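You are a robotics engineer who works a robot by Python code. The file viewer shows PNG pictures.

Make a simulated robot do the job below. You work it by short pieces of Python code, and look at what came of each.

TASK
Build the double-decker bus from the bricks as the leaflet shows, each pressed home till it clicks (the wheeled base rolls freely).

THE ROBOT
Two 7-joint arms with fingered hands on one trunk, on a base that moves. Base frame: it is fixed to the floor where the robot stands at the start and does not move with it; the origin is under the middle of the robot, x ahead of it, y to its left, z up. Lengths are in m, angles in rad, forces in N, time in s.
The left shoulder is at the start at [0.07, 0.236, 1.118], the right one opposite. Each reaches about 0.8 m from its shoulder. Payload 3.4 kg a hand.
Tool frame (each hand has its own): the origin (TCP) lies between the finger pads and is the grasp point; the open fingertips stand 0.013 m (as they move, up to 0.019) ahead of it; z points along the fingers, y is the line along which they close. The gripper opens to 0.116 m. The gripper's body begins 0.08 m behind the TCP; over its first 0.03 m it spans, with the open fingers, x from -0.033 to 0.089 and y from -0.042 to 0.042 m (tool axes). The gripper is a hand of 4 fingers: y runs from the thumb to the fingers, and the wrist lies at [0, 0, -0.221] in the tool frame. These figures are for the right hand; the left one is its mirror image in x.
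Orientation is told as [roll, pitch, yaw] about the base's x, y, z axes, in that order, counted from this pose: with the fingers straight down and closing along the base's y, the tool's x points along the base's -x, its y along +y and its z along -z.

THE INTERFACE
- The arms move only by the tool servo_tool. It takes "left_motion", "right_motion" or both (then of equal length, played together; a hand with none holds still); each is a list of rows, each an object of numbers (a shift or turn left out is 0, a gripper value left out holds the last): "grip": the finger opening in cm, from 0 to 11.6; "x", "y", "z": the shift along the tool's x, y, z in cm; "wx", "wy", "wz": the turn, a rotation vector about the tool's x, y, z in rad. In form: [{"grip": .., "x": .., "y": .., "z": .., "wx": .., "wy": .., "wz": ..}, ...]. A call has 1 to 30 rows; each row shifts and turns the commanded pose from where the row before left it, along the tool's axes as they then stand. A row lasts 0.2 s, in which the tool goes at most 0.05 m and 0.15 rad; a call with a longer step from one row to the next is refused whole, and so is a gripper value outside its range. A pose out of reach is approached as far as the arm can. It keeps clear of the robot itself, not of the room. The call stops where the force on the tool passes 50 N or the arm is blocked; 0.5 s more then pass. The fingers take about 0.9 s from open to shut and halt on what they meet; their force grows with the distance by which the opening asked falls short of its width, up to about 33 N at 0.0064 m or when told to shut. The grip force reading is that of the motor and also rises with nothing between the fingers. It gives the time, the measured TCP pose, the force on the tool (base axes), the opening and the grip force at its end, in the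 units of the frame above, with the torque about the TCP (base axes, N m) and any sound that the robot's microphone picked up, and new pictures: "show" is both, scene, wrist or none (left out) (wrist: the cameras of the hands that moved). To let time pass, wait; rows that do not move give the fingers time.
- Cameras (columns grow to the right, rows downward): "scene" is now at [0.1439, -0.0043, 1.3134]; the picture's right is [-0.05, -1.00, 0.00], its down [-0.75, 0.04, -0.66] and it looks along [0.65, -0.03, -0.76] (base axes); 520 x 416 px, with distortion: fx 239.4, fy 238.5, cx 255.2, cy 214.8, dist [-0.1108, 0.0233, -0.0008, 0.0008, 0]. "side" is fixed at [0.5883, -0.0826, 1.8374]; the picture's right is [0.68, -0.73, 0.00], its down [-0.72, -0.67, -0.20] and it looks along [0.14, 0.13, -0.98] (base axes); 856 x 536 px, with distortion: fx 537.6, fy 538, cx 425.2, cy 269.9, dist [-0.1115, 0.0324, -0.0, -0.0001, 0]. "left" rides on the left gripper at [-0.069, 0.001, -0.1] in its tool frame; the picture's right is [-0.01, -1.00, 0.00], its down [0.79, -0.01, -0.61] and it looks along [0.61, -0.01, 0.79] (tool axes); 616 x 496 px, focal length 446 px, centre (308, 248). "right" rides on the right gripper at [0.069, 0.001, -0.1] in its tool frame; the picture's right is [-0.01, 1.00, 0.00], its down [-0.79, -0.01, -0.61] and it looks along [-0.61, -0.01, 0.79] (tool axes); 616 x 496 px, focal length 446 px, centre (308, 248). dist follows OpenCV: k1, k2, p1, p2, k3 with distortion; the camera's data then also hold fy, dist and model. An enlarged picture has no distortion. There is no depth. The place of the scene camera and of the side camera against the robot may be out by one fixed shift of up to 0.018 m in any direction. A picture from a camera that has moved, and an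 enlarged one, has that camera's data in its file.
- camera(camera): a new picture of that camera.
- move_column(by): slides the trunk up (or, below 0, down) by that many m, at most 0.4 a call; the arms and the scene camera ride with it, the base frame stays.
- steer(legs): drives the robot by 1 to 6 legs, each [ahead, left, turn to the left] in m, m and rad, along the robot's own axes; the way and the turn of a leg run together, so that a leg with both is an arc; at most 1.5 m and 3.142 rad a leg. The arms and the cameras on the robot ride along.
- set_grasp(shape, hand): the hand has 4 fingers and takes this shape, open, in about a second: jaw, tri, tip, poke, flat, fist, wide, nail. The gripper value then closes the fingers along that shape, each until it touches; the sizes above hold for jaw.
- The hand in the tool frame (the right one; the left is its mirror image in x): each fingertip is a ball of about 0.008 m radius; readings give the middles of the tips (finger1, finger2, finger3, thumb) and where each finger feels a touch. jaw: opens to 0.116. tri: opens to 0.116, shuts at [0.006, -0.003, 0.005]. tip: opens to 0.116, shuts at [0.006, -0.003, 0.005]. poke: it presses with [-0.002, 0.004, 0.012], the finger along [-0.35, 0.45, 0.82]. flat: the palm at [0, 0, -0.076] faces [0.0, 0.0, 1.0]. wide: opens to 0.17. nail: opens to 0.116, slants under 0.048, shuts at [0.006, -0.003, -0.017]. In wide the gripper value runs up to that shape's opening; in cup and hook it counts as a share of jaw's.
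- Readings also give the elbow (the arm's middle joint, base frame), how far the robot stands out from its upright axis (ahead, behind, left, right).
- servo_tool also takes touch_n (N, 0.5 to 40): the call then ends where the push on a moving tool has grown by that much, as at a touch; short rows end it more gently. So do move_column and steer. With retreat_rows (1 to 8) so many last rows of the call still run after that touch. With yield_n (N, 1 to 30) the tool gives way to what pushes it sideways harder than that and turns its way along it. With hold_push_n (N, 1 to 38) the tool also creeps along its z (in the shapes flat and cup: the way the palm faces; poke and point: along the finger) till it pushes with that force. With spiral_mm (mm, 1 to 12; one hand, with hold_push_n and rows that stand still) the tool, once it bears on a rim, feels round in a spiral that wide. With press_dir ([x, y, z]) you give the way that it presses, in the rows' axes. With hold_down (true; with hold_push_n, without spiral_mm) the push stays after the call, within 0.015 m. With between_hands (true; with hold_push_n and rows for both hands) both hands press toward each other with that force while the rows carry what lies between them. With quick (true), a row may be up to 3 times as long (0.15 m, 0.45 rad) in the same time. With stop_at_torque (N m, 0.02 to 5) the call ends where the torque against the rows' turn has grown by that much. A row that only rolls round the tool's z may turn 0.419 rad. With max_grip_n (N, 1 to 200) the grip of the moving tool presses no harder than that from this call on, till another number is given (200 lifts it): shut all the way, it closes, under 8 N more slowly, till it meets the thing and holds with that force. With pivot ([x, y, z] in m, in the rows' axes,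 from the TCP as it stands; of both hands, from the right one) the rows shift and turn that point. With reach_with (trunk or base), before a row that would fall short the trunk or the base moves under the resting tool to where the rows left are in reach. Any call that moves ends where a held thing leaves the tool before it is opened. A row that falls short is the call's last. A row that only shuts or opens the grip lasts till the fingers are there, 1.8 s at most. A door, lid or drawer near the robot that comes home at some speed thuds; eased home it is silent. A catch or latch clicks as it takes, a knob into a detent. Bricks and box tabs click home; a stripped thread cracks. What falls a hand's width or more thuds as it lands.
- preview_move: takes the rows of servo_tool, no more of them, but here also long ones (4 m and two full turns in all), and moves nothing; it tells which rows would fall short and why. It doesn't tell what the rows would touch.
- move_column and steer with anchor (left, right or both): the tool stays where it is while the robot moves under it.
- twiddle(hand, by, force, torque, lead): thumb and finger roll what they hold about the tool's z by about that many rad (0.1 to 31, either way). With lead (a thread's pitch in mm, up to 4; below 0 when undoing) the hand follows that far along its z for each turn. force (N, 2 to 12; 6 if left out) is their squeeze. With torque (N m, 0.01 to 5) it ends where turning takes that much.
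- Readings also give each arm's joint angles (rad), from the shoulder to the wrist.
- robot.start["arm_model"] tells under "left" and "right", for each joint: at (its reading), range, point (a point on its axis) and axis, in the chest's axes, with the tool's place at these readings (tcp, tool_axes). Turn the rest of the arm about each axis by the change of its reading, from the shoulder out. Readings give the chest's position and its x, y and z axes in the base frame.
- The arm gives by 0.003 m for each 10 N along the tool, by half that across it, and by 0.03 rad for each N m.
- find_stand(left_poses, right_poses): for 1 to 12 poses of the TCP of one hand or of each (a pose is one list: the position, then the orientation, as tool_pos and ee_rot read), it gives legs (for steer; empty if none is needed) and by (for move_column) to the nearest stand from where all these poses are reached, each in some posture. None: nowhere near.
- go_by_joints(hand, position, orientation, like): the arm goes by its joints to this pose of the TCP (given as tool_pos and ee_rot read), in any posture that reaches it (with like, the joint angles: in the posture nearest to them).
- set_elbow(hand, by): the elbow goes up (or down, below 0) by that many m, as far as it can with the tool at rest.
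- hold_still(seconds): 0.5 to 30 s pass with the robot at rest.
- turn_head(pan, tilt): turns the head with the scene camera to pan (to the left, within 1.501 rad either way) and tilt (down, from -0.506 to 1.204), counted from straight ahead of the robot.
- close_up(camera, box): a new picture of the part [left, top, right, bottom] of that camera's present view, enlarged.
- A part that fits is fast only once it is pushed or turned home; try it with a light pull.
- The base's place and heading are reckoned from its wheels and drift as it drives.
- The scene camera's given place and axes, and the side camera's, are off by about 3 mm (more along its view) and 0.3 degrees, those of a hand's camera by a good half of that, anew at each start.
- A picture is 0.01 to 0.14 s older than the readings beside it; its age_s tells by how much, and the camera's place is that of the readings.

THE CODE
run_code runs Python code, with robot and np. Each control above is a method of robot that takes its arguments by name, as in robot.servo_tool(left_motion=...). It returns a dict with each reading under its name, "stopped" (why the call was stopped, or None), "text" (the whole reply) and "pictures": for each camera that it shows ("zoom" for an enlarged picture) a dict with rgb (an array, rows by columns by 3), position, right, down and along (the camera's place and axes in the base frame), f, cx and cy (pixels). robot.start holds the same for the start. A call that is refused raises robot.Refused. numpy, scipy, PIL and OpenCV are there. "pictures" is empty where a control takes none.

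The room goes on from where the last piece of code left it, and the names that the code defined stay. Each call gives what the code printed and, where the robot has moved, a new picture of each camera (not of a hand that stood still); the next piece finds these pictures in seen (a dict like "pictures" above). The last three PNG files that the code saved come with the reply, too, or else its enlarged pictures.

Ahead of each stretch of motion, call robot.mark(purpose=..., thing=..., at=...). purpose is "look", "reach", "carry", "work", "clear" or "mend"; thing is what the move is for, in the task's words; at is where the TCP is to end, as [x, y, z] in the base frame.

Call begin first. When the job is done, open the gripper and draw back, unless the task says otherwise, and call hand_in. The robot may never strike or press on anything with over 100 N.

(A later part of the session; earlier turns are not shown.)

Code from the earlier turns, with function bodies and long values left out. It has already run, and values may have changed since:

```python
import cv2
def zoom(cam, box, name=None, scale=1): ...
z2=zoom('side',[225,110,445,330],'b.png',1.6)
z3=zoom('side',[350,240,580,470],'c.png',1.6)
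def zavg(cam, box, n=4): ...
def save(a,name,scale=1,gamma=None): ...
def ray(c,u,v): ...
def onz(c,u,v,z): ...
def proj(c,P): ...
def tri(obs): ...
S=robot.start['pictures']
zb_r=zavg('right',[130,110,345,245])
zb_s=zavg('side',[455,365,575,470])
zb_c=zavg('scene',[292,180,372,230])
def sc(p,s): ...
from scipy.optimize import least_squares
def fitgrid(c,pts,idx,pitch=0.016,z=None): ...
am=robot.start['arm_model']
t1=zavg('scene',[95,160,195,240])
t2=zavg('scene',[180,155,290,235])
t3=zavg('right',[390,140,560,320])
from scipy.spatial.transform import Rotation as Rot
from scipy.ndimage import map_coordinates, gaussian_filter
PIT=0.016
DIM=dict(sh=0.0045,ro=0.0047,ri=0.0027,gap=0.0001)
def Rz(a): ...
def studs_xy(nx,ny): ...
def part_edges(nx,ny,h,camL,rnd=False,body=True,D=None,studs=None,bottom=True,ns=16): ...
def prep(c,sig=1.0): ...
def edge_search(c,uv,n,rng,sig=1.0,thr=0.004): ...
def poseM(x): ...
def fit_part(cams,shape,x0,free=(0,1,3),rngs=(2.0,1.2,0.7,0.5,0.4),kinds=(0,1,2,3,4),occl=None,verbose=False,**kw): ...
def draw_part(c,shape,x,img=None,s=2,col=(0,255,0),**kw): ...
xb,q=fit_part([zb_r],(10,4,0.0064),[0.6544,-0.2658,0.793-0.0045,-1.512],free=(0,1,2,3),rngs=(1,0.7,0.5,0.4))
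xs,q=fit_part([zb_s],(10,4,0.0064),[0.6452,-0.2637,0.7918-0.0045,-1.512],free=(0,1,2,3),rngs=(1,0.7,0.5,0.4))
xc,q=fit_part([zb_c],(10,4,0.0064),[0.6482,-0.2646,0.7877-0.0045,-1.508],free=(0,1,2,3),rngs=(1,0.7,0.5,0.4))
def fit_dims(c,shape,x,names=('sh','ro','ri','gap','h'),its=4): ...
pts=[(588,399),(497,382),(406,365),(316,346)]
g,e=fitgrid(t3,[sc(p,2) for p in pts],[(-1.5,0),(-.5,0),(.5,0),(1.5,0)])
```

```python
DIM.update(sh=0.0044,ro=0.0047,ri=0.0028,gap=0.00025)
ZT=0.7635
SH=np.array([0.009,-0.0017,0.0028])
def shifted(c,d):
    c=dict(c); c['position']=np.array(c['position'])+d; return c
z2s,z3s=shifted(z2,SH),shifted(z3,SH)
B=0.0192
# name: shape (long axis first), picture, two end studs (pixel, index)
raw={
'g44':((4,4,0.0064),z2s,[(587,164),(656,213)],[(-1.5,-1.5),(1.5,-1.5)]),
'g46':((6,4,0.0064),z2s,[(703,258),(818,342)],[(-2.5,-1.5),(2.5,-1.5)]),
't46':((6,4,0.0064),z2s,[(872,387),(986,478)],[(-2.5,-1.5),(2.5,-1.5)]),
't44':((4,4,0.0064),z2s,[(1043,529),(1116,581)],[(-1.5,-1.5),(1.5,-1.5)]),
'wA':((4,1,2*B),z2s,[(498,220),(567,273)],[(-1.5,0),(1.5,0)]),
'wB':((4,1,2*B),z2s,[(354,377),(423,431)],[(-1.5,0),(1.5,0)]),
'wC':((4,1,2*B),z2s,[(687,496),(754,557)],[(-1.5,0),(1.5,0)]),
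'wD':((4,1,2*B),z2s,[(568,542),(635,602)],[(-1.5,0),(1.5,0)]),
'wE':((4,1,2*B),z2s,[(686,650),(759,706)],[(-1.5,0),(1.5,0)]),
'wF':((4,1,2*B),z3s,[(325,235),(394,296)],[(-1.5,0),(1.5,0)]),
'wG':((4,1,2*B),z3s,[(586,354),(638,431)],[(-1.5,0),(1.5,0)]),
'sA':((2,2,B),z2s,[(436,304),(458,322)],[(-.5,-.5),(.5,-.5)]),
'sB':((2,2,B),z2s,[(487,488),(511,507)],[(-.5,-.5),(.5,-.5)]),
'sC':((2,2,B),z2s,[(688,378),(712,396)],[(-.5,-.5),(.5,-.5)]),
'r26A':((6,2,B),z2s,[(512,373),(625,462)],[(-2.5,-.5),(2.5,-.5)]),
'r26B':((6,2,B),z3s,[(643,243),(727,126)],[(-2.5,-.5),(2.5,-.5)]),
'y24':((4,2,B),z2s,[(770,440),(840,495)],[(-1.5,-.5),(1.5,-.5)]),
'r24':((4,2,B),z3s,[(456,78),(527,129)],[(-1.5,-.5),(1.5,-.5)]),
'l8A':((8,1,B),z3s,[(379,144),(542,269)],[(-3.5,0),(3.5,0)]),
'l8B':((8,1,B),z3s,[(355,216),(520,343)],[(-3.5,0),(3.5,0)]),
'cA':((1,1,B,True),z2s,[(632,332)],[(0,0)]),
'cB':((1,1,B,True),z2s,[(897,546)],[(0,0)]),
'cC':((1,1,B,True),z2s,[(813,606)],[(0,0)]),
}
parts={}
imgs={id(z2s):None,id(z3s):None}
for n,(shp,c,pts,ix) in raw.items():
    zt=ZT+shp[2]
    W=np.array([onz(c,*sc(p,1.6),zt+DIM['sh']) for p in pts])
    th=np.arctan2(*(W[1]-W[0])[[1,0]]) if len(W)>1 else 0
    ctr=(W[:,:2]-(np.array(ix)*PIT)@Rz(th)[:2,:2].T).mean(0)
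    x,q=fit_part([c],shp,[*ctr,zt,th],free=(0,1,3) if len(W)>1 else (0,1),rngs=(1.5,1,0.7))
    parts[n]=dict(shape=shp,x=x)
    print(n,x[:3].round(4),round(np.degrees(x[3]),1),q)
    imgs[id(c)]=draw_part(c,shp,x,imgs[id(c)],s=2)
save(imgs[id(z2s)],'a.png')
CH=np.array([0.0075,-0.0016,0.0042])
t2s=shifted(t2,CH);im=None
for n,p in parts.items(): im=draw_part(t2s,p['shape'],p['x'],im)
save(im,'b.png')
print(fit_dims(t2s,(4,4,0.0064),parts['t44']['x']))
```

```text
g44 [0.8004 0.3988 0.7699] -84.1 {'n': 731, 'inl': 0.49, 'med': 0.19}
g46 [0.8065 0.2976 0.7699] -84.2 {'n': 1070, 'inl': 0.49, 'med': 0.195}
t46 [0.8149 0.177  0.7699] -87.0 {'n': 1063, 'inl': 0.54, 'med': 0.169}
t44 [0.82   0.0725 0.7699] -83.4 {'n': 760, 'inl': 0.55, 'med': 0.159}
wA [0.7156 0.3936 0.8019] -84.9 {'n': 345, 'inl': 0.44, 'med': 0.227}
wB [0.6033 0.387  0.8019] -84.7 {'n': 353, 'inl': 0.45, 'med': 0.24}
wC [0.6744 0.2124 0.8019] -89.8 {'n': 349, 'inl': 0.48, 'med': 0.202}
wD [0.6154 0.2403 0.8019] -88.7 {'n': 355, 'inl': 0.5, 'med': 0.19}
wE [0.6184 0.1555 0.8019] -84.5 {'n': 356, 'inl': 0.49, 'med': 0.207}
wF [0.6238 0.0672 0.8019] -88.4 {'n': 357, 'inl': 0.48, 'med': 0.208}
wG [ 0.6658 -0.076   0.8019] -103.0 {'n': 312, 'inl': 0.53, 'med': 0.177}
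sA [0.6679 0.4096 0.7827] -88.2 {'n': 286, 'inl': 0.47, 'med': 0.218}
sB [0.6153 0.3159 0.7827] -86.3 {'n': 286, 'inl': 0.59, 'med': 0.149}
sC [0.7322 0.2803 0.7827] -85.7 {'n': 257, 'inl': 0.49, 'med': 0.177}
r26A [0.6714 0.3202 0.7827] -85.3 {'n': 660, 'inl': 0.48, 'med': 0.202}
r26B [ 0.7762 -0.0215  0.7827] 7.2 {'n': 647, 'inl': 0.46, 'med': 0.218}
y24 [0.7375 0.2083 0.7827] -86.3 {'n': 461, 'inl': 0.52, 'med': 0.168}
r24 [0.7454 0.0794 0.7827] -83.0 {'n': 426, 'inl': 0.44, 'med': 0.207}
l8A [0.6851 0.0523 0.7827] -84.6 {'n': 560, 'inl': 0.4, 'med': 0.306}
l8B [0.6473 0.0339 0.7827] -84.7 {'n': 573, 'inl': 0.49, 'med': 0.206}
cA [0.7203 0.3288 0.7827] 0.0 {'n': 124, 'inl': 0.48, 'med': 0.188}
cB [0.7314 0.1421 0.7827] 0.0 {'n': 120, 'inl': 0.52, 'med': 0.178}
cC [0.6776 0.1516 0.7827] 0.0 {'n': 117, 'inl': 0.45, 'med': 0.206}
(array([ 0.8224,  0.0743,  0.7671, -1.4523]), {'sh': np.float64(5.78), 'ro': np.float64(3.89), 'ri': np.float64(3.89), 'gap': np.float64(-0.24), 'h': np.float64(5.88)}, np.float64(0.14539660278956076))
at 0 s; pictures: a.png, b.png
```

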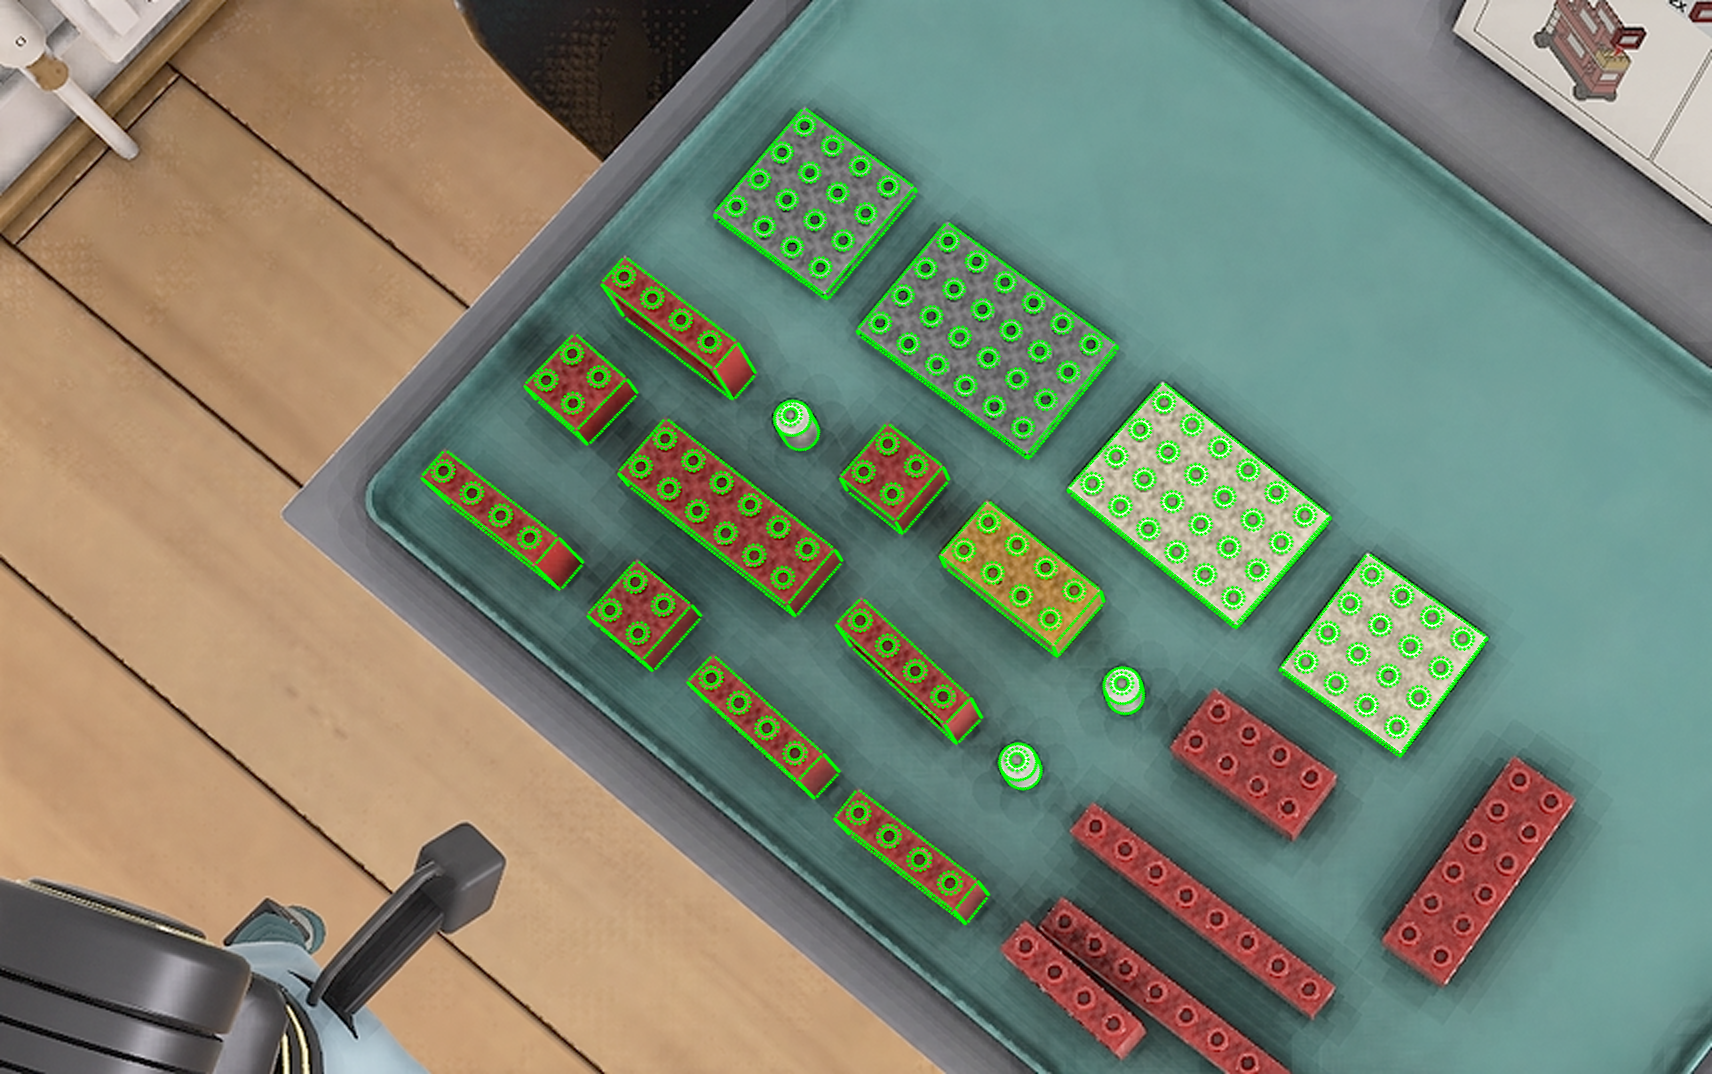

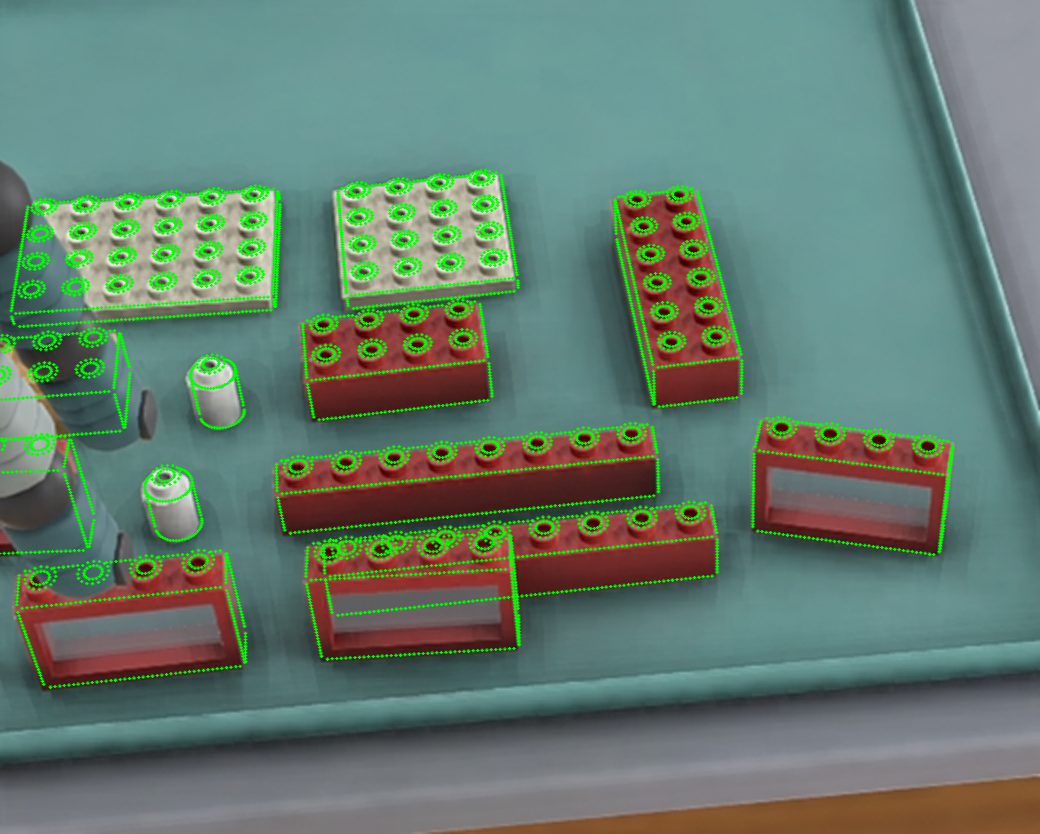

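```python
R0=np.array([[-1,0,0],[0,1,0],[0,0,-1.]])
def Rtool(rpy): return Rot.from_euler('xyz',rpy).as_matrix()@R0
def Ryaw(d): return Rz(np.radians(d))@R0
def rpy_of(R): return Rot.from_matrix(R@R0.T).as_euler('xyz')
def fk(h,q,pts=False):
    m=am[h]; R=np.eye(3); t=np.zeros(3); out=[]
    for a,p,q0,qq in zip(m['axis'],m['point'],m['at'],q):
        a=np.array(a);p=np.array(p); out.append(R@p+t)
        Ri=Rot.from_rotvec(a/np.linalg.norm(a)*(qq-q0)).as_matrix()
        t=t+R@(p-Ri@p); R=R@Ri
    Rt=R@np.array(m['tool_axes']).T; pt=R@np.array(m['tcp'])+t
    return (pt,Rt,out) if pts else (pt,Rt)
def ik(h,p,R,q0,w=0.002):
    lo,hi=np.array(am[h]['range']).T; q0=np.clip(q0,lo+.06,hi-.06)
    def f(q):
        pp,RR=fk(h,q); return np.r_[pp-p,0.2*Rot.from_matrix(RR@R.T).as_rotvec(),w*(q-q0)]
    r=least_squares(f,q0,bounds=(lo+.05,hi-.05),max_nfev=60)
    return r.x,np.linalg.norm(r.fun[:6])
tg=[('g44',[0.80,0.40,0.775],96),('wB',[0.603,0.387,0.80],95),('t44',[0.82,0.07,0.775],96),('r26B',[0.776,-0.02,0.78],7),('r26A',[0.671,0.32,0.78],5),
('front lo',[0.658,-0.33,0.80],93),('front w',[0.659,-0.338,0.845],3),('front hi',[0.659,-0.338,0.96],3),('far',[0.68,-0.265,0.95],93),('near',[0.63,-0.265,0.84],93),('rear',[0.626,-0.195,0.80],135)]
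for st in [(0.28,-0.15,1.17),(0.31,-0.17,1.17),(0.31,-0.2,1.2)]:
    print(st)
    for n,p,yw in tg:
        q,e=ik('left',np.array(p)-np.array(st),Ryaw(yw),np.array([1.5,0.7,-1.1,1.3,-1.5,1.7,0.3]))
        _,_,o=fk('left',q,True)
        print('  ',n,q.round(2),round(e,4),'elbow',o[3].round(2),'wr',round(np.linalg.norm(o[5]-o[1]),3))
print(robot.find_stand(left_poses=[[*p,0,0,np.radians(yw)] for n,p,yw in tg])['text'])
for uv in [(459,113),(614,230)]: print(onz(shifted(S['side'],SH),*uv,0.76))
print(tri([(S['scene'],177,67),(S['side'],511,-5)]),tri([(S['scene'],281,62),(S['side'],712,125)]))
print(onz(S['scene'],318,296,0),onz(S['scene'],186,310,0))
```

```text
(0.28, -0.15, 1.17)
   g44 [ 1.13  0.76 -1.27  0.37 -1.68  1.28 -0.32] 0.0003 elbow [ 0.27  0.4  -0.08] wr 0.578
   wB [ 1.1   1.7  -1.62  1.71 -1.58  1.05  0.1 ] 0.0 elbow [0.06 0.51 0.  ] wr 0.422
   t44 [ 1.11  0.61 -1.39  1.23 -1.89  1.36  0.73] 0.0 elbow [ 0.28  0.37 -0.1 ] wr 0.505
   r26B [ 1.18  0.53 -1.55  1.43 -1.89  1.35 -0.52] 0.0 elbow [ 0.3   0.35 -0.09] wr 0.474
   r26A [ 1.03  1.44 -1.5   1.65 -1.68  1.11 -1.25] 0.0001 elbow [ 0.12  0.5  -0.03] wr 0.434
   front lo [ 1.12 -0.35 -1.57  0.99 -2.01  1.46  1.42] 0.0041 elbow [ 0.29  0.12 -0.11] wr 0.535
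   front w [ 1.25 -0.35 -1.57  1.05 -1.89  1.49 -0.11] 0.0062 elbow [ 0.3   0.12 -0.08] wr 0.529
   front hi [ 1.6  -0.35 -1.57  1.1  -1.54  1.57 -0.07] 0.0035 elbow [0.31 0.12 0.01] wr 0.522
   far [ 1.42 -0.1  -1.41  1.37 -1.75  1.71  1.49] 0.0 elbow [ 0.33  0.18 -0.03] wr 0.484
   near [ 1.14 -0.07 -1.52  1.49 -2.    1.61  1.59] 0.0 elbow [ 0.31  0.19 -0.11] wr 0.464
   rear [ 0.9   0.17 -1.4   1.71 -2.22  1.68  2.23] 0.0001 elbow [ 0.29  0.25 -0.17] wr 0.424
(0.31, -0.17, 1.17)
   g44 [ 1.06  0.95 -1.27  0.63 -1.64  1.27 -0.25] 0.0001 elbow [ 0.23  0.44 -0.08] wr 0.566
   wB [ 1.12  1.79 -1.68  1.72 -1.56  1.02  0.01] 0.0 elbow [0.04 0.51 0.01] wr 0.42
   t44 [ 1.07  0.75 -1.39  1.41 -1.91  1.36  0.77] 0.0 elbow [ 0.26  0.4  -0.1 ] wr 0.476
   r26B [ 1.15  0.66 -1.55  1.61 -1.91  1.35 -0.46] 0.0 elbow [ 0.28  0.38 -0.09] wr 0.442
   r26A [ 1.03  1.55 -1.55  1.7  -1.66  1.06 -1.3 ] 0.0001 elbow [ 0.1   0.51 -0.02] wr 0.424
   front lo [ 1.09 -0.26 -1.58  1.2  -2.05  1.52  1.53] 0.0 elbow [ 0.29  0.14 -0.12] wr 0.508
   front w [ 1.27 -0.28 -1.63  1.24 -1.84  1.5   0.02] 0.0 elbow [ 0.31  0.13 -0.07] wr 0.504
   front hi [ 1.49 -0.28 -1.47  1.31 -1.68  1.67  0.06] 0.0 elbow [ 0.32  0.13 -0.02] wr 0.493
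   far [ 1.4  -0.01 -1.41  1.57 -1.74  1.73  1.61] 0.0 elbow [ 0.34  0.21 -0.04] wr 0.449
   near [ 1.1   0.01 -1.52  1.67 -2.03  1.66  1.68] 0.0001 elbow [ 0.31  0.21 -0.12] wr 0.431
   rear [ 0.83  0.25 -1.4   1.86 -2.26  1.73  2.28] 0.0001 elbow [ 0.27  0.28 -0.18] wr 0.391
(0.31, -0.2, 1.2)
   g44 [ 1.07  0.76 -1.23  0.2  -1.64  1.18 -0.5 ] 0.01 elbow [ 0.26  0.4  -0.1 ] wr 0.58
   wB [ 1.06  1.7  -1.71  1.54 -1.47  0.93 -0.11] 0.0 elbow [0.06 0.51 0.  ] wr 0.454
   t44 [ 1.02  0.77 -1.4   1.33 -1.9   1.28  0.69] 0.0 elbow [ 0.25  0.41 -0.11] wr 0.489
   r26B [ 1.11  0.71 -1.57  1.57 -1.93  1.28 -0.53] 0.0 elbow [ 0.27  0.39 -0.1 ] wr 0.45
   r26A [ 0.97  1.49 -1.56  1.54 -1.61  0.98 -1.42] 0.0001 elbow [ 0.11  0.51 -0.03] wr 0.455
   front lo [ 1.01 -0.15 -1.58  1.29 -2.12  1.49  1.52] 0.0 elbow [ 0.29  0.17 -0.14] wr 0.495
   front w [ 1.22 -0.17 -1.66  1.34 -1.9   1.47  0.03] 0.0 elbow [ 0.31  0.16 -0.09] wr 0.488
   front hi [ 1.43 -0.15 -1.51  1.46 -1.72  1.64  0.08] 0.0 elbow [ 0.33  0.17 -0.04] wr 0.469
   far [ 1.31  0.1  -1.42  1.68 -1.81  1.71  1.59] 0.0 elbow [ 0.33  0.24 -0.06] wr 0.429
   near [ 1.02  0.12 -1.53  1.74 -2.11  1.63  1.64] 0.0001 elbow [ 0.3   0.24 -0.14] wr 0.417
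   rear [ 0.76  0.35 -1.39  1.89 -2.33  1.67  2.22] 0.0001 elbow [ 0.25  0.3  -0.19] wr 0.384
legs: [[0.375, -0.15, 0.0], [0.0, 0.0, -0.262]]
by: 0.0
[1.06286616 0.24651732 0.76      ]
[ 1.08863294 -0.17169478  0.76      ]
(array([1.17593005, 0.25415231, 1.02392689]), [0.0004, 0.0004]) (array([ 1.22738113, -0.16022194,  1.01718082]), [0.0006, 0.0006])
[ 0.65122081 -0.38618437  0.        ] [0.60363433 0.3559502  0.        ]
at 0 s; pictures: scene, side
```

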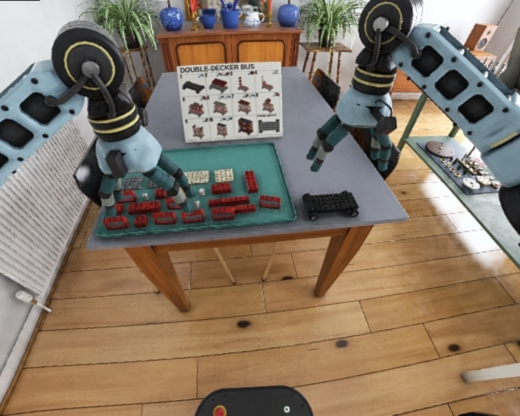

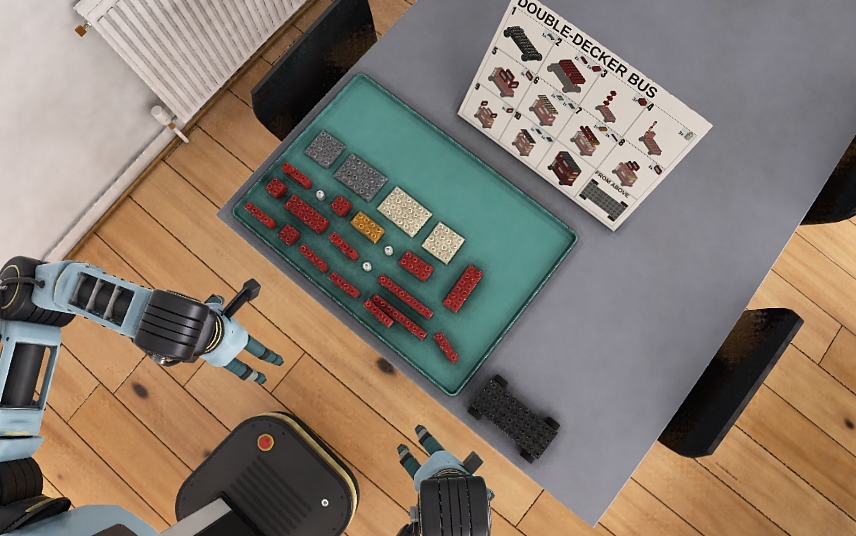

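```python
LAST={}
def keep(r):
    global LAST
    LAST=r; return r
def brief(r,h='left'):
    t=r['text']; extra=[l for l in t.split('\n') if l and not any(l.startswith(k) for k in ('time','left_tool','left_ee','left_ft','left_mom','left_grip','left_grasp','left_shape','left_fingertips','left_joint','left_elbow','right_','trunk','robot x','stands','chest','head'))]
    print('t',r['time'],'p',np.round(r[h+'_tool_pos'],4),'rpy',np.degrees(r[h+'_ee_rot']).round(2),'F',r[h+'_ft_force'],'M',r[h+'_moment'],'w',r[h+'_gripper_width'],'g',r[h+'_grasp_force'],'|',r['stopped'],extra)
robot.mark(purpose='reach',thing='bricks in the tray',at=[0.77,-0.065,1.03])
r=keep(robot.steer(legs=[[0.323,-0.134,-0.15]]))
print(r['text'])
```

```text
time: 2.9
left_tool_pos: [0.7678, -0.0659, 1.0274]
left_ee_rot: [0.0, 0.004, -0.152]
left_ft_force: [-0.9, 0.0, -0.5]
left_moment: [0.03, -0.03, -0.01]
left_gripper_width: 0.1161
left_grasp_force: 0.1
left_shape: jaw
left_fingertips: [[-0.0188, 0.0657, 0.0044], [0.0193, 0.0655, 0.0053], [0.019, -0.0665, 0.0046], [-0.0194, -0.0663, 0.0044]]
left_joint angles: [1.52, 0.709, -1.091, 1.829, -1.491, 2.012, -0.443]
left_elbow: [0.6599, 0.1875, 1.1174]
right_tool_pos: [0.7893, -0.4321, 1.0495]
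right_ee_rot: [0.001, 0.003, -0.153]
right_ft_force: [1.4, -0.2, -0.5]
right_moment: [-0.04, 0.01, 0.01]
right_gripper_width: 0.1157
right_grasp_force: 0.1
right_shape: jaw
right_fingertips: [[0.0191, 0.0656, 0.0047], [-0.0192, 0.066, 0.0047], [-0.0193, -0.0665, 0.0043], [0.0188, -0.0656, 0.0043]]
right_joint angles: [1.628, 0.644, -1.166, 1.45, -1.578, 2.012, 2.384]
right_elbow: [0.5513, -0.5785, 1.1426]
trunk travel left (down, up): [-0.625, 0.315]
robot x, y, heading: [0.3099, -0.1594, -0.15]
stands out: [0.568, 0.263, 0.468, 0.455]
chest position: [0.3126, -0.1578, 1.1184]
chest axes: [[0.9884, -0.1517, -0.0037], [0.1517, 0.9884, 0.0003], [0.0037, -0.0009, 1.0]]
head pan, tilt: [-0.047, 0.853]
at 3 s; pictures: scene, right, left, side
```

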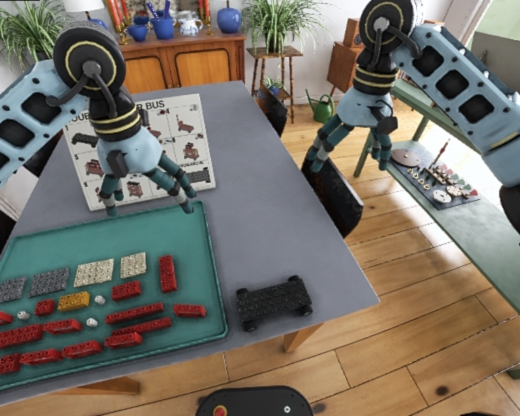

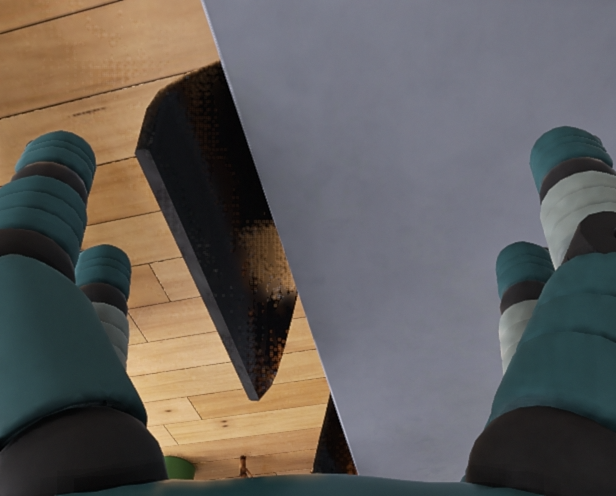

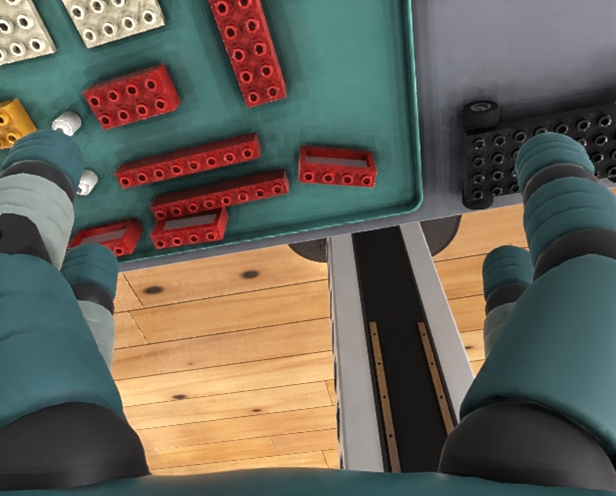

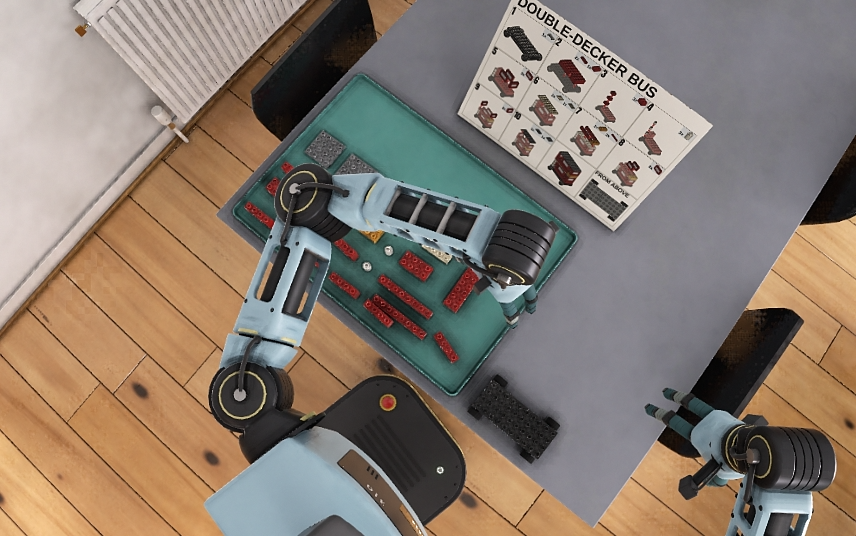

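```python
print({k:(v['position'],v['along']) for k,v in seen.items()})
print('chair',tri([(seen['right'],138,152),(seen['side'],711,455)]),tri([(seen['right'],258,399),(seen['side'],802,320)]))
L1=zavg('left',[70,0,390,260],2); L2=zavg('left',[450,80,616,220],2)
im=None
for n in ['r26B','r24','l8A','l8B','wG','wF','t44']:
    p=parts[n]; im=draw_part(L1,p['shape'],p['x'],im)
save(im,'a.png')
save(draw_part(L2,(10,4,0.0096),xb),'b.png')
C1=zavg('scene',[225,265,325,340],2); save(draw_part(C1,(10,4,0.0096),xb),'c.png')
```

```text
{'scene': (array([ 0.4507, -0.1827,  1.3133]), array([ 0.642 , -0.1295, -0.7557])), 'right': (array([ 0.7216, -0.4212,  1.1517]), array([ 0.5967, -0.0978, -0.7965])), 'left': (array([ 0.8371, -0.0757,  1.1277]), array([-0.6038,  0.086 , -0.7925])), 'side': (array([ 0.5883, -0.0825,  1.8374]), array([ 0.143 ,  0.1328, -0.9808]))}
chair (array([ 0.8252322 , -0.54718645,  0.88882807]), [0.0006, 0.0006]) (array([ 1.15835338, -0.55222522,  0.84626737]), [0.0008, 0.0008])
at 3 s; pictures: a.png, b.png, c.png
```

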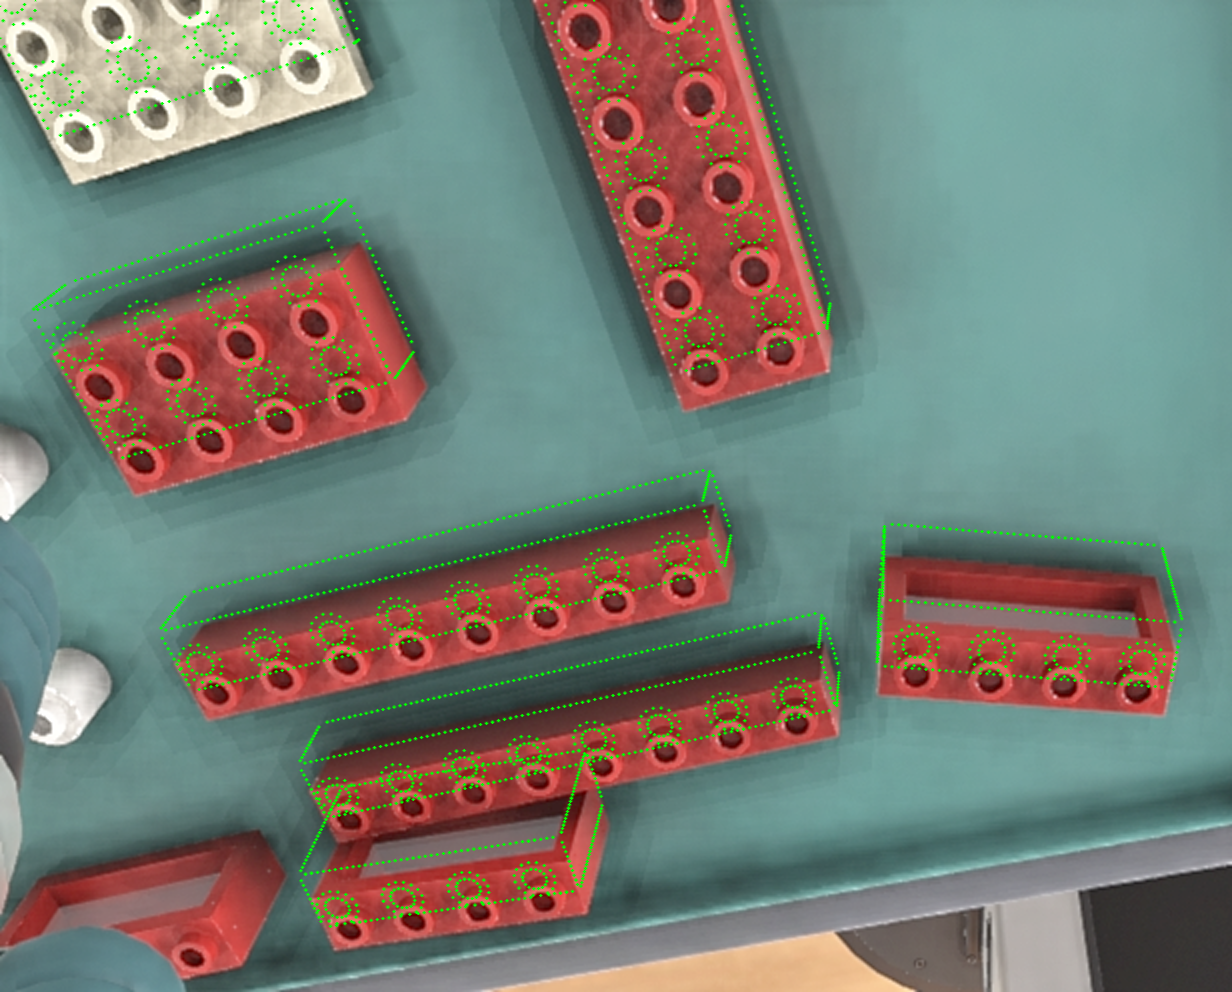

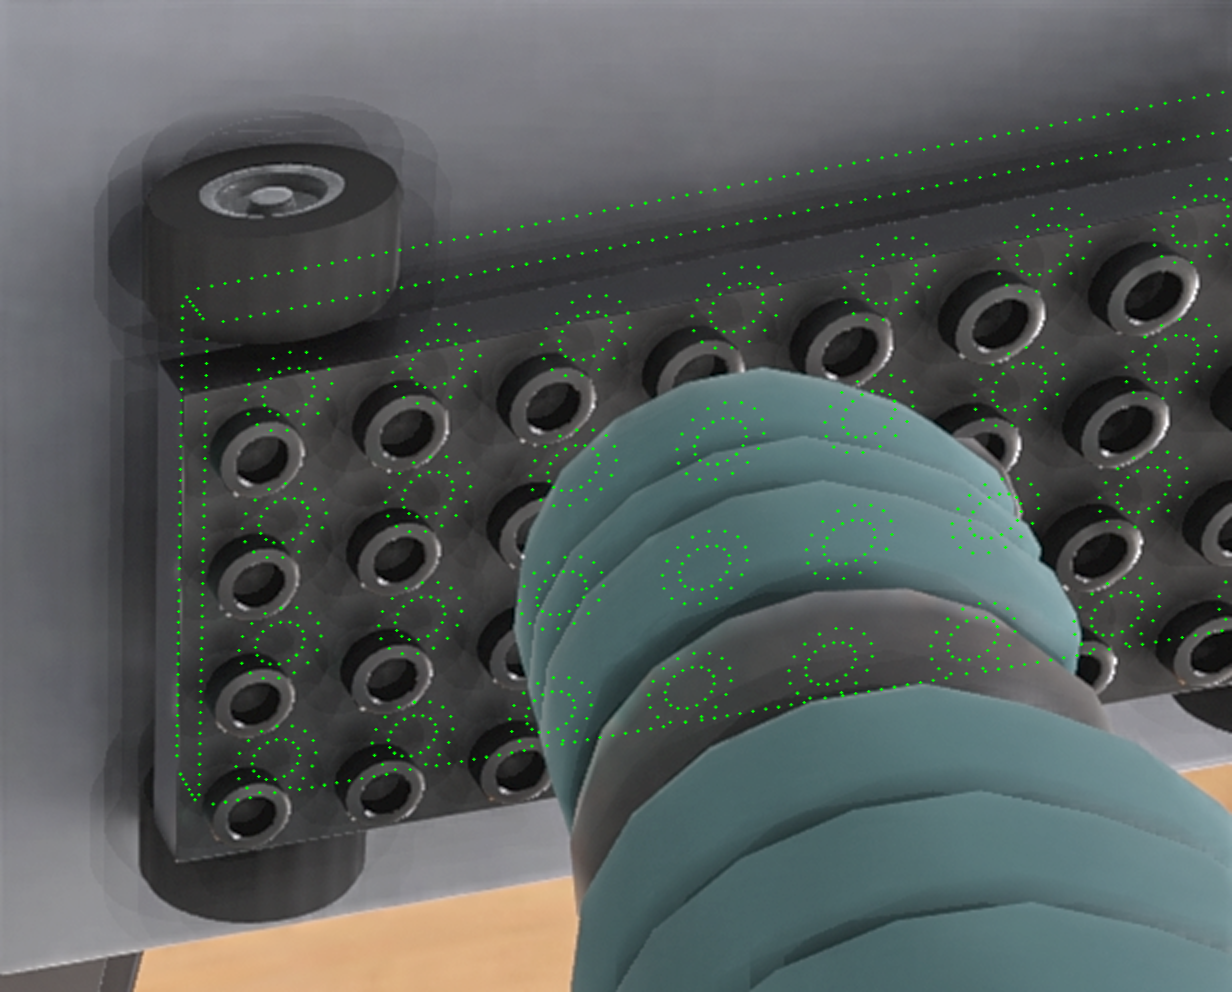

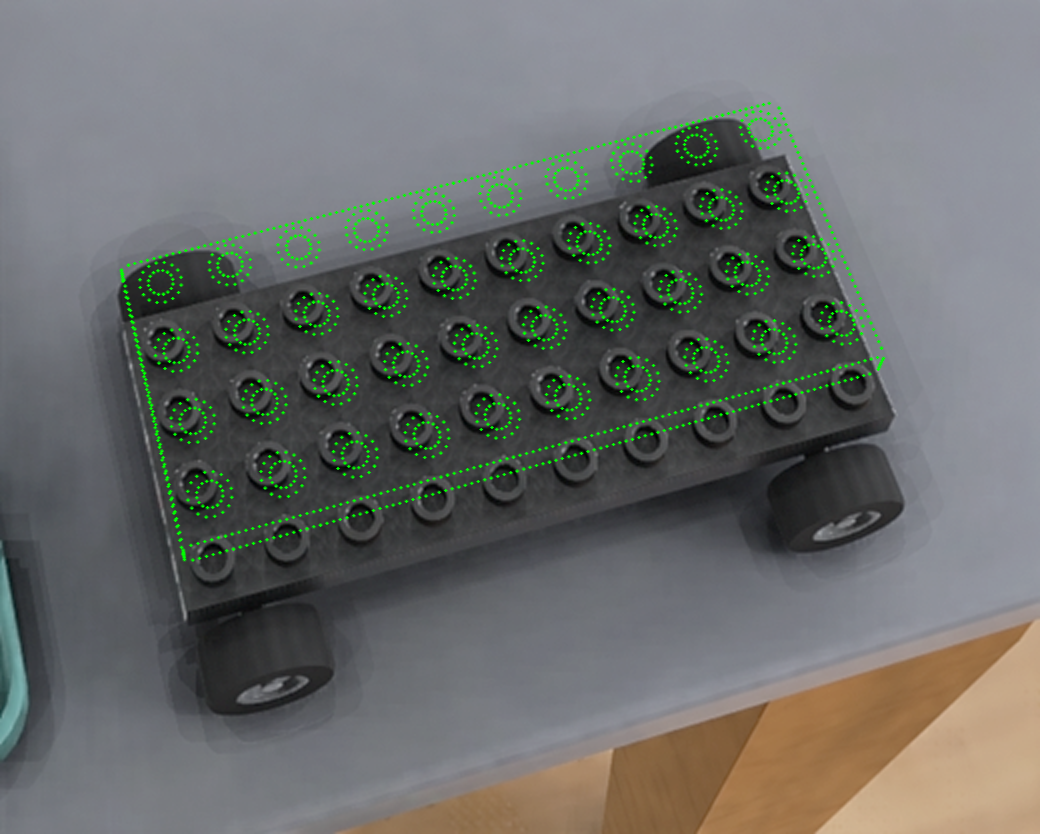

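```python
def finger_mask(c):
    # hand pixels: teal, darker than the tray or not; only used near dark/red parts
    rgb=cv2.GaussianBlur(c['rgb'],(0,0),1.5).astype(int)
    return (rgb[...,1]-rgb[...,0]>18)
res={}
for n in ['r26B','r24','l8A','l8B','wG','wF','t44']:
    p=parts[n]; x0=p['x']+np.array([-0.008,0.001,0,0,0,0])
    x,q=fit_part([L1],p['shape'],x0,free=(0,1,3),rngs=(2.5,1.5,1,0.6))
    x2,q2=fit_part([L1],p['shape'],x,free=(0,1,2,3),rngs=(1,0.6,0.5))
    print(n,((x-p['x'])[:3]*1000).round(2),round(np.degrees(x[3]-p['x'][3]),2),q,((x2-p['x'])[:3]*1000).round(2),q2); res[n]=x
L2['mask']=cv2.dilate(finger_mask(L2).astype(np.uint8),np.ones((9,9)))>0
xb1,q=fit_part([L2],(10,4,0.0096),xb+np.array([-0.009,0.002,0,0,0,0]),free=(0,1,2,3));print(xb1,q)
xc1,q=fit_part([C1],(10,4,0.0096),xc+np.array([-0.006,0.002,0,0,0,0]),free=(0,1,2,3));print(xc1,q,xc)
save(draw_part(L2,(10,4,0.0096),xb1),'b.png')
```

```text
r26B [-8.36  0.88  0.  ] -0.05 {'n': 474, 'inl': 0.38, 'med': 0.191} [-9.18  1.29 -3.47] {'n': 477, 'inl': 0.49, 'med': 0.126}
r24 [-8.34 -0.51  0.  ] 0.28 {'n': 474, 'inl': 0.58, 'med': 0.157} [-9.14  0.83 -3.  ] {'n': 475, 'inl': 0.73, 'med': 0.109}
l8A [-7.87 -0.15  0.  ] 0.16 {'n': 555, 'inl': 0.61, 'med': 0.166} [-9.22  1.12 -3.13] {'n': 567, 'inl': 0.77, 'med': 0.126}
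l8B [-7.33  0.11  0.  ] 0.18 {'n': 556, 'inl': 0.59, 'med': 0.159} [-9.13  1.21 -3.25] {'n': 563, 'inl': 0.77, 'med': 0.116}
wG [-6.95  1.39  0.  ] 0.27 {'n': 346, 'inl': 0.49, 'med': 0.194} [-10.     1.24  -5.51] {'n': 345, 'inl': 0.74, 'med': 0.109}
wF [-6.95 -0.17  0.  ] 0.56 {'n': 320, 'inl': 0.55, 'med': 0.16} [-8.56  0.79 -2.41] {'n': 321, 'inl': 0.59, 'med': 0.14}
t44 [-8.69 -0.15  0.  ] -0.0 {'n': 277, 'inl': 0.27, 'med': 0.129} [-9.02  0.97 -2.67] {'n': 278, 'inl': 0.29, 'med': 0.112}
[ 0.64538067 -0.26445574  0.78675272 -1.51036273  0.          0.        ] {'n': 872, 'inl': 0.4, 'med': 0.098}
[ 0.64161703 -0.26395051  0.78419938 -1.51013905  0.          0.        ] {'n': 1431, 'inl': 0.35, 'med': 0.244} [ 0.64704836 -0.26441191  0.78497279 -1.50946685  0.          0.        ]
at 3 s; pictures: b.png
```

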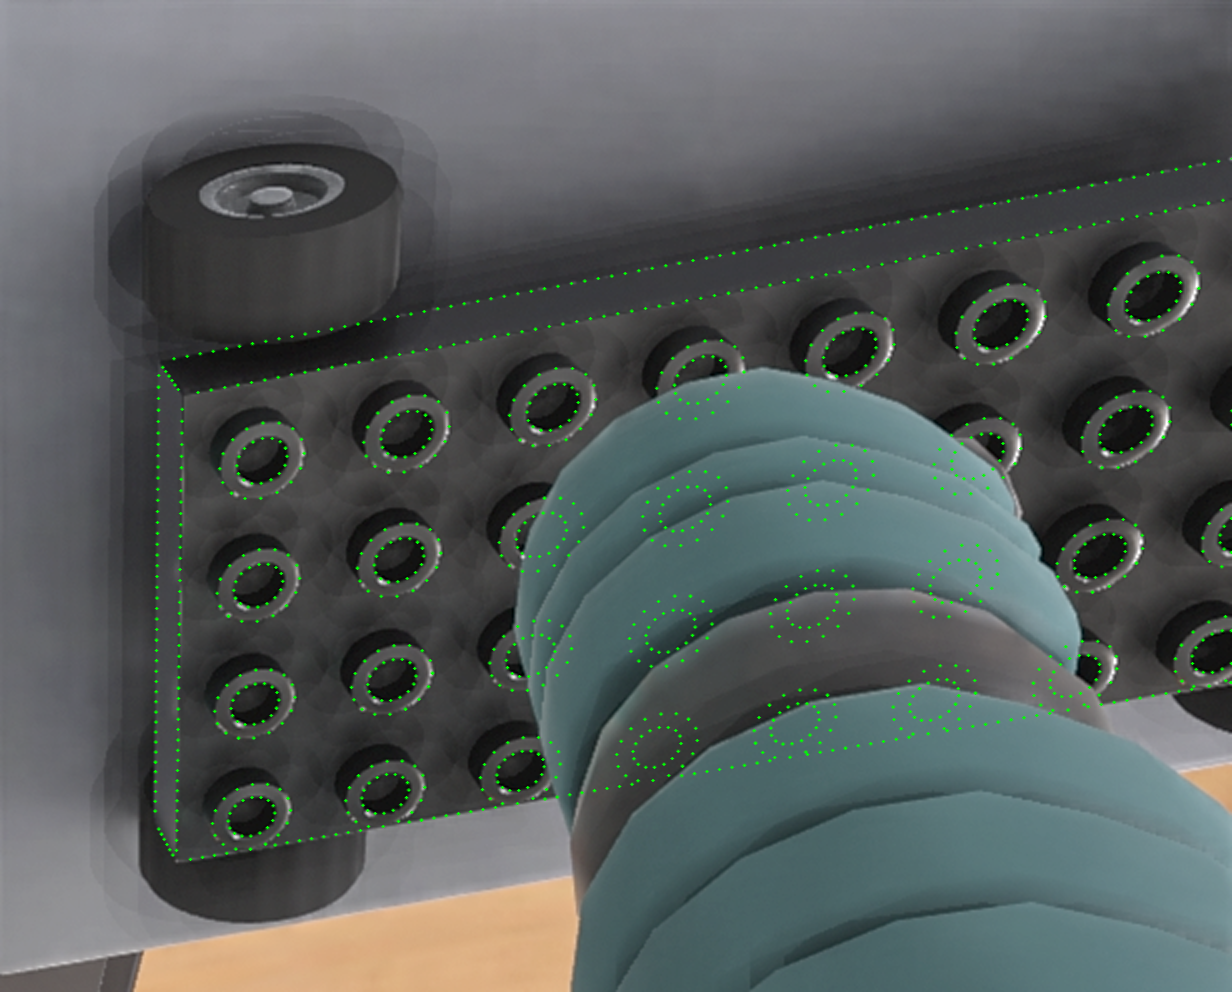

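```python
for p in parts.values(): p['x'][:3]+=np.array([-0.0091,0.0011,-0.003])
ZT=0.7605; BUS=xb1.copy()
def pose(h='left'): return np.array(LAST[h+'_tool_pos'],float),Rtool(LAST[h+'_ee_rot'])
YAW={'left':0.,'right':0.}; GRIP={'left':11.6,'right':11.6}
def vec(h):
    e=np.array(LAST[h+'_ee_rot'],float); y=np.radians(YAW[h]); e[2]=y+(e[2]-y+np.pi)%(2*np.pi)-np.pi
    return np.r_[LAST[h+'_tool_pos'],e,GRIP[h]]
def W(p,yaw=None,g=None,rp=(0,0),r=0.04): return dict(p=np.array(p,float),yaw=yaw,g=g,rp=rp,r=r)
def plan(h,wps,v=0.044,w=0.135,n=None,ease=2.0,start=None):
    V=[vec(h) if start is None else np.array(start,float)];rad=[0]
    for q in wps:
        a=V[-1].copy();a[:3]=q['p']
        if q['rp'] is not None: a[3:5]=np.radians(q['rp'])
        if q['yaw'] is not None: a[5]=np.radians(q['yaw'])
        if q['g'] is not None: a[6]=q['g']
        V.append(a);rad.append(q['r'])
    D=[V[0]]
    for i in range(1,len(V)-1):
        l0=np.linalg.norm(V[i][:3]-V[i-1][:3])+1e-9;l1=np.linalg.norm(V[i+1][:3]-V[i][:3])+1e-9
        a=V[i]+(V[i-1]-V[i])*min(rad[i]/l0,0.5);b=V[i]+(V[i+1]-V[i])*min(rad[i]/l1,0.5)
        for t in np.linspace(0,1,12): D.append((1-t)**2*a+2*t*(1-t)*V[i]+t*t*b)
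    D.append(V[-1]);D=np.array(D)
    d=np.diff(D,axis=0); c=np.maximum(np.linalg.norm(d[:,:3],axis=1)/v,np.linalg.norm(d[:,3:6],axis=1)/w)+1e-9
    s=np.r_[0,np.cumsum(c)]; T=s[-1]
    if n is None: n=max(1,int(np.ceil(T+ease*min(1,T))))
    t=np.linspace(0,n,400); e=max(min(ease,n/2),1e-6); vel=np.clip(np.minimum(t,n-t)/e,1e-3,1); u=np.r_[0,np.cumsum((vel[1:]+vel[:-1])/2)];u*=T/u[-1]
    ss=np.interp(np.arange(n+1),t,u)
    X=np.stack([np.interp(ss,s,D[:,k]) for k in range(7)],1)
    rows=[]
    for a,b in zip(X[:-1],X[1:]):
        Ra,Rb=Rtool(a[3:6]),Rtool(b[3:6]); dp=Ra.T@(b[:3]-a[:3])*100; rv=Rot.from_matrix(Ra.T@Rb).as_rotvec()
        row=dict(x=float(dp[0]),y=float(dp[1]),z=float(dp[2]),wx=float(rv[0]),wy=float(rv[1]),wz=float(rv[2]))
        if abs(V[-1][6]-V[0][6])>1e-6 or any(q['g'] is not None for q in wps): row['grip']=float(np.clip(b[6],0,11.6))
        rows.append(row)
    return rows,X
def go(wps,h='left',v=0.044,w=0.135,n=None,ease=2.0,quiet=False,extra=[],**kw):
    rows,X=plan(h,wps,v,w,n,ease)
    r=keep(robot.servo_tool(**{h+'_motion':rows+extra},**kw))
    YAW[h]=np.degrees(X[-1,5]);GRIP[h]=X[-1,6]
    if not quiet: brief(r,h); print('   err mm',((np.array(r[h+'_tool_pos'])-X[-1,:3])*1000).round(2),'rows',len(rows))
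    return r
# right hand: park so that its camera watches the bus from the front
def aim_right(cam,tgt):
    a=np.array(tgt)-cam;a/=np.linalg.norm(a); y=np.cross([0,0,1.],a);y/=np.linalg.norm(y); dn=np.cross(a,y)
    Rc=np.stack([y,dn,a],1); Ct=np.stack([[0,1,0],[-0.793,0,-0.609],[-0.609,0,0.793]],1)
    R=Rc@Ct.T; return cam-R@np.array([0.069,0.001,-0.1]),R
pR,RR=aim_right(np.array([0.56,-0.66,1.0]),[0.645,-0.265,0.84]); eR=np.degrees(rpy_of(RR)); print(pR,eR)
x=parts['r26B']['x']
wl=[W([x[0],x[1],0.85],np.degrees(x[3]),5.0)]
wr=[W([0.68,-0.53,1.04],35,rp=(0,-10),r=0.08),W(pR,eR[2],rp=eR[:2])]
rl,Xl=plan('left',wl,n=14); rr,Xr=plan('right',wr,n=14)
print(max(np.linalg.norm([q['wx'],q['wy'],q['wz']]) for q in rr))
print(robot.preview_move(left_motion=rl,right_motion=rr)['text'])
```

```text
[ 0.58422864 -0.55216152  0.94958323] [ 6.36110936e-15 -3.08733436e+01  7.78557220e+01]
0.1343867431004209
every row is in reach
left fingertips at the last pose, as now bent (base frame): [[0.778, 0.049, 0.847], [0.74, 0.044, 0.847], [0.757, -0.087, 0.847], [0.794, -0.082, 0.847]]
right fingertips at the last pose, as now bent (base frame): [[0.515, -0.552, 0.936], [0.522, -0.52, 0.956], [0.651, -0.548, 0.956], [0.644, -0.58, 0.936]]
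at 3 s; pictures: scene, side
```

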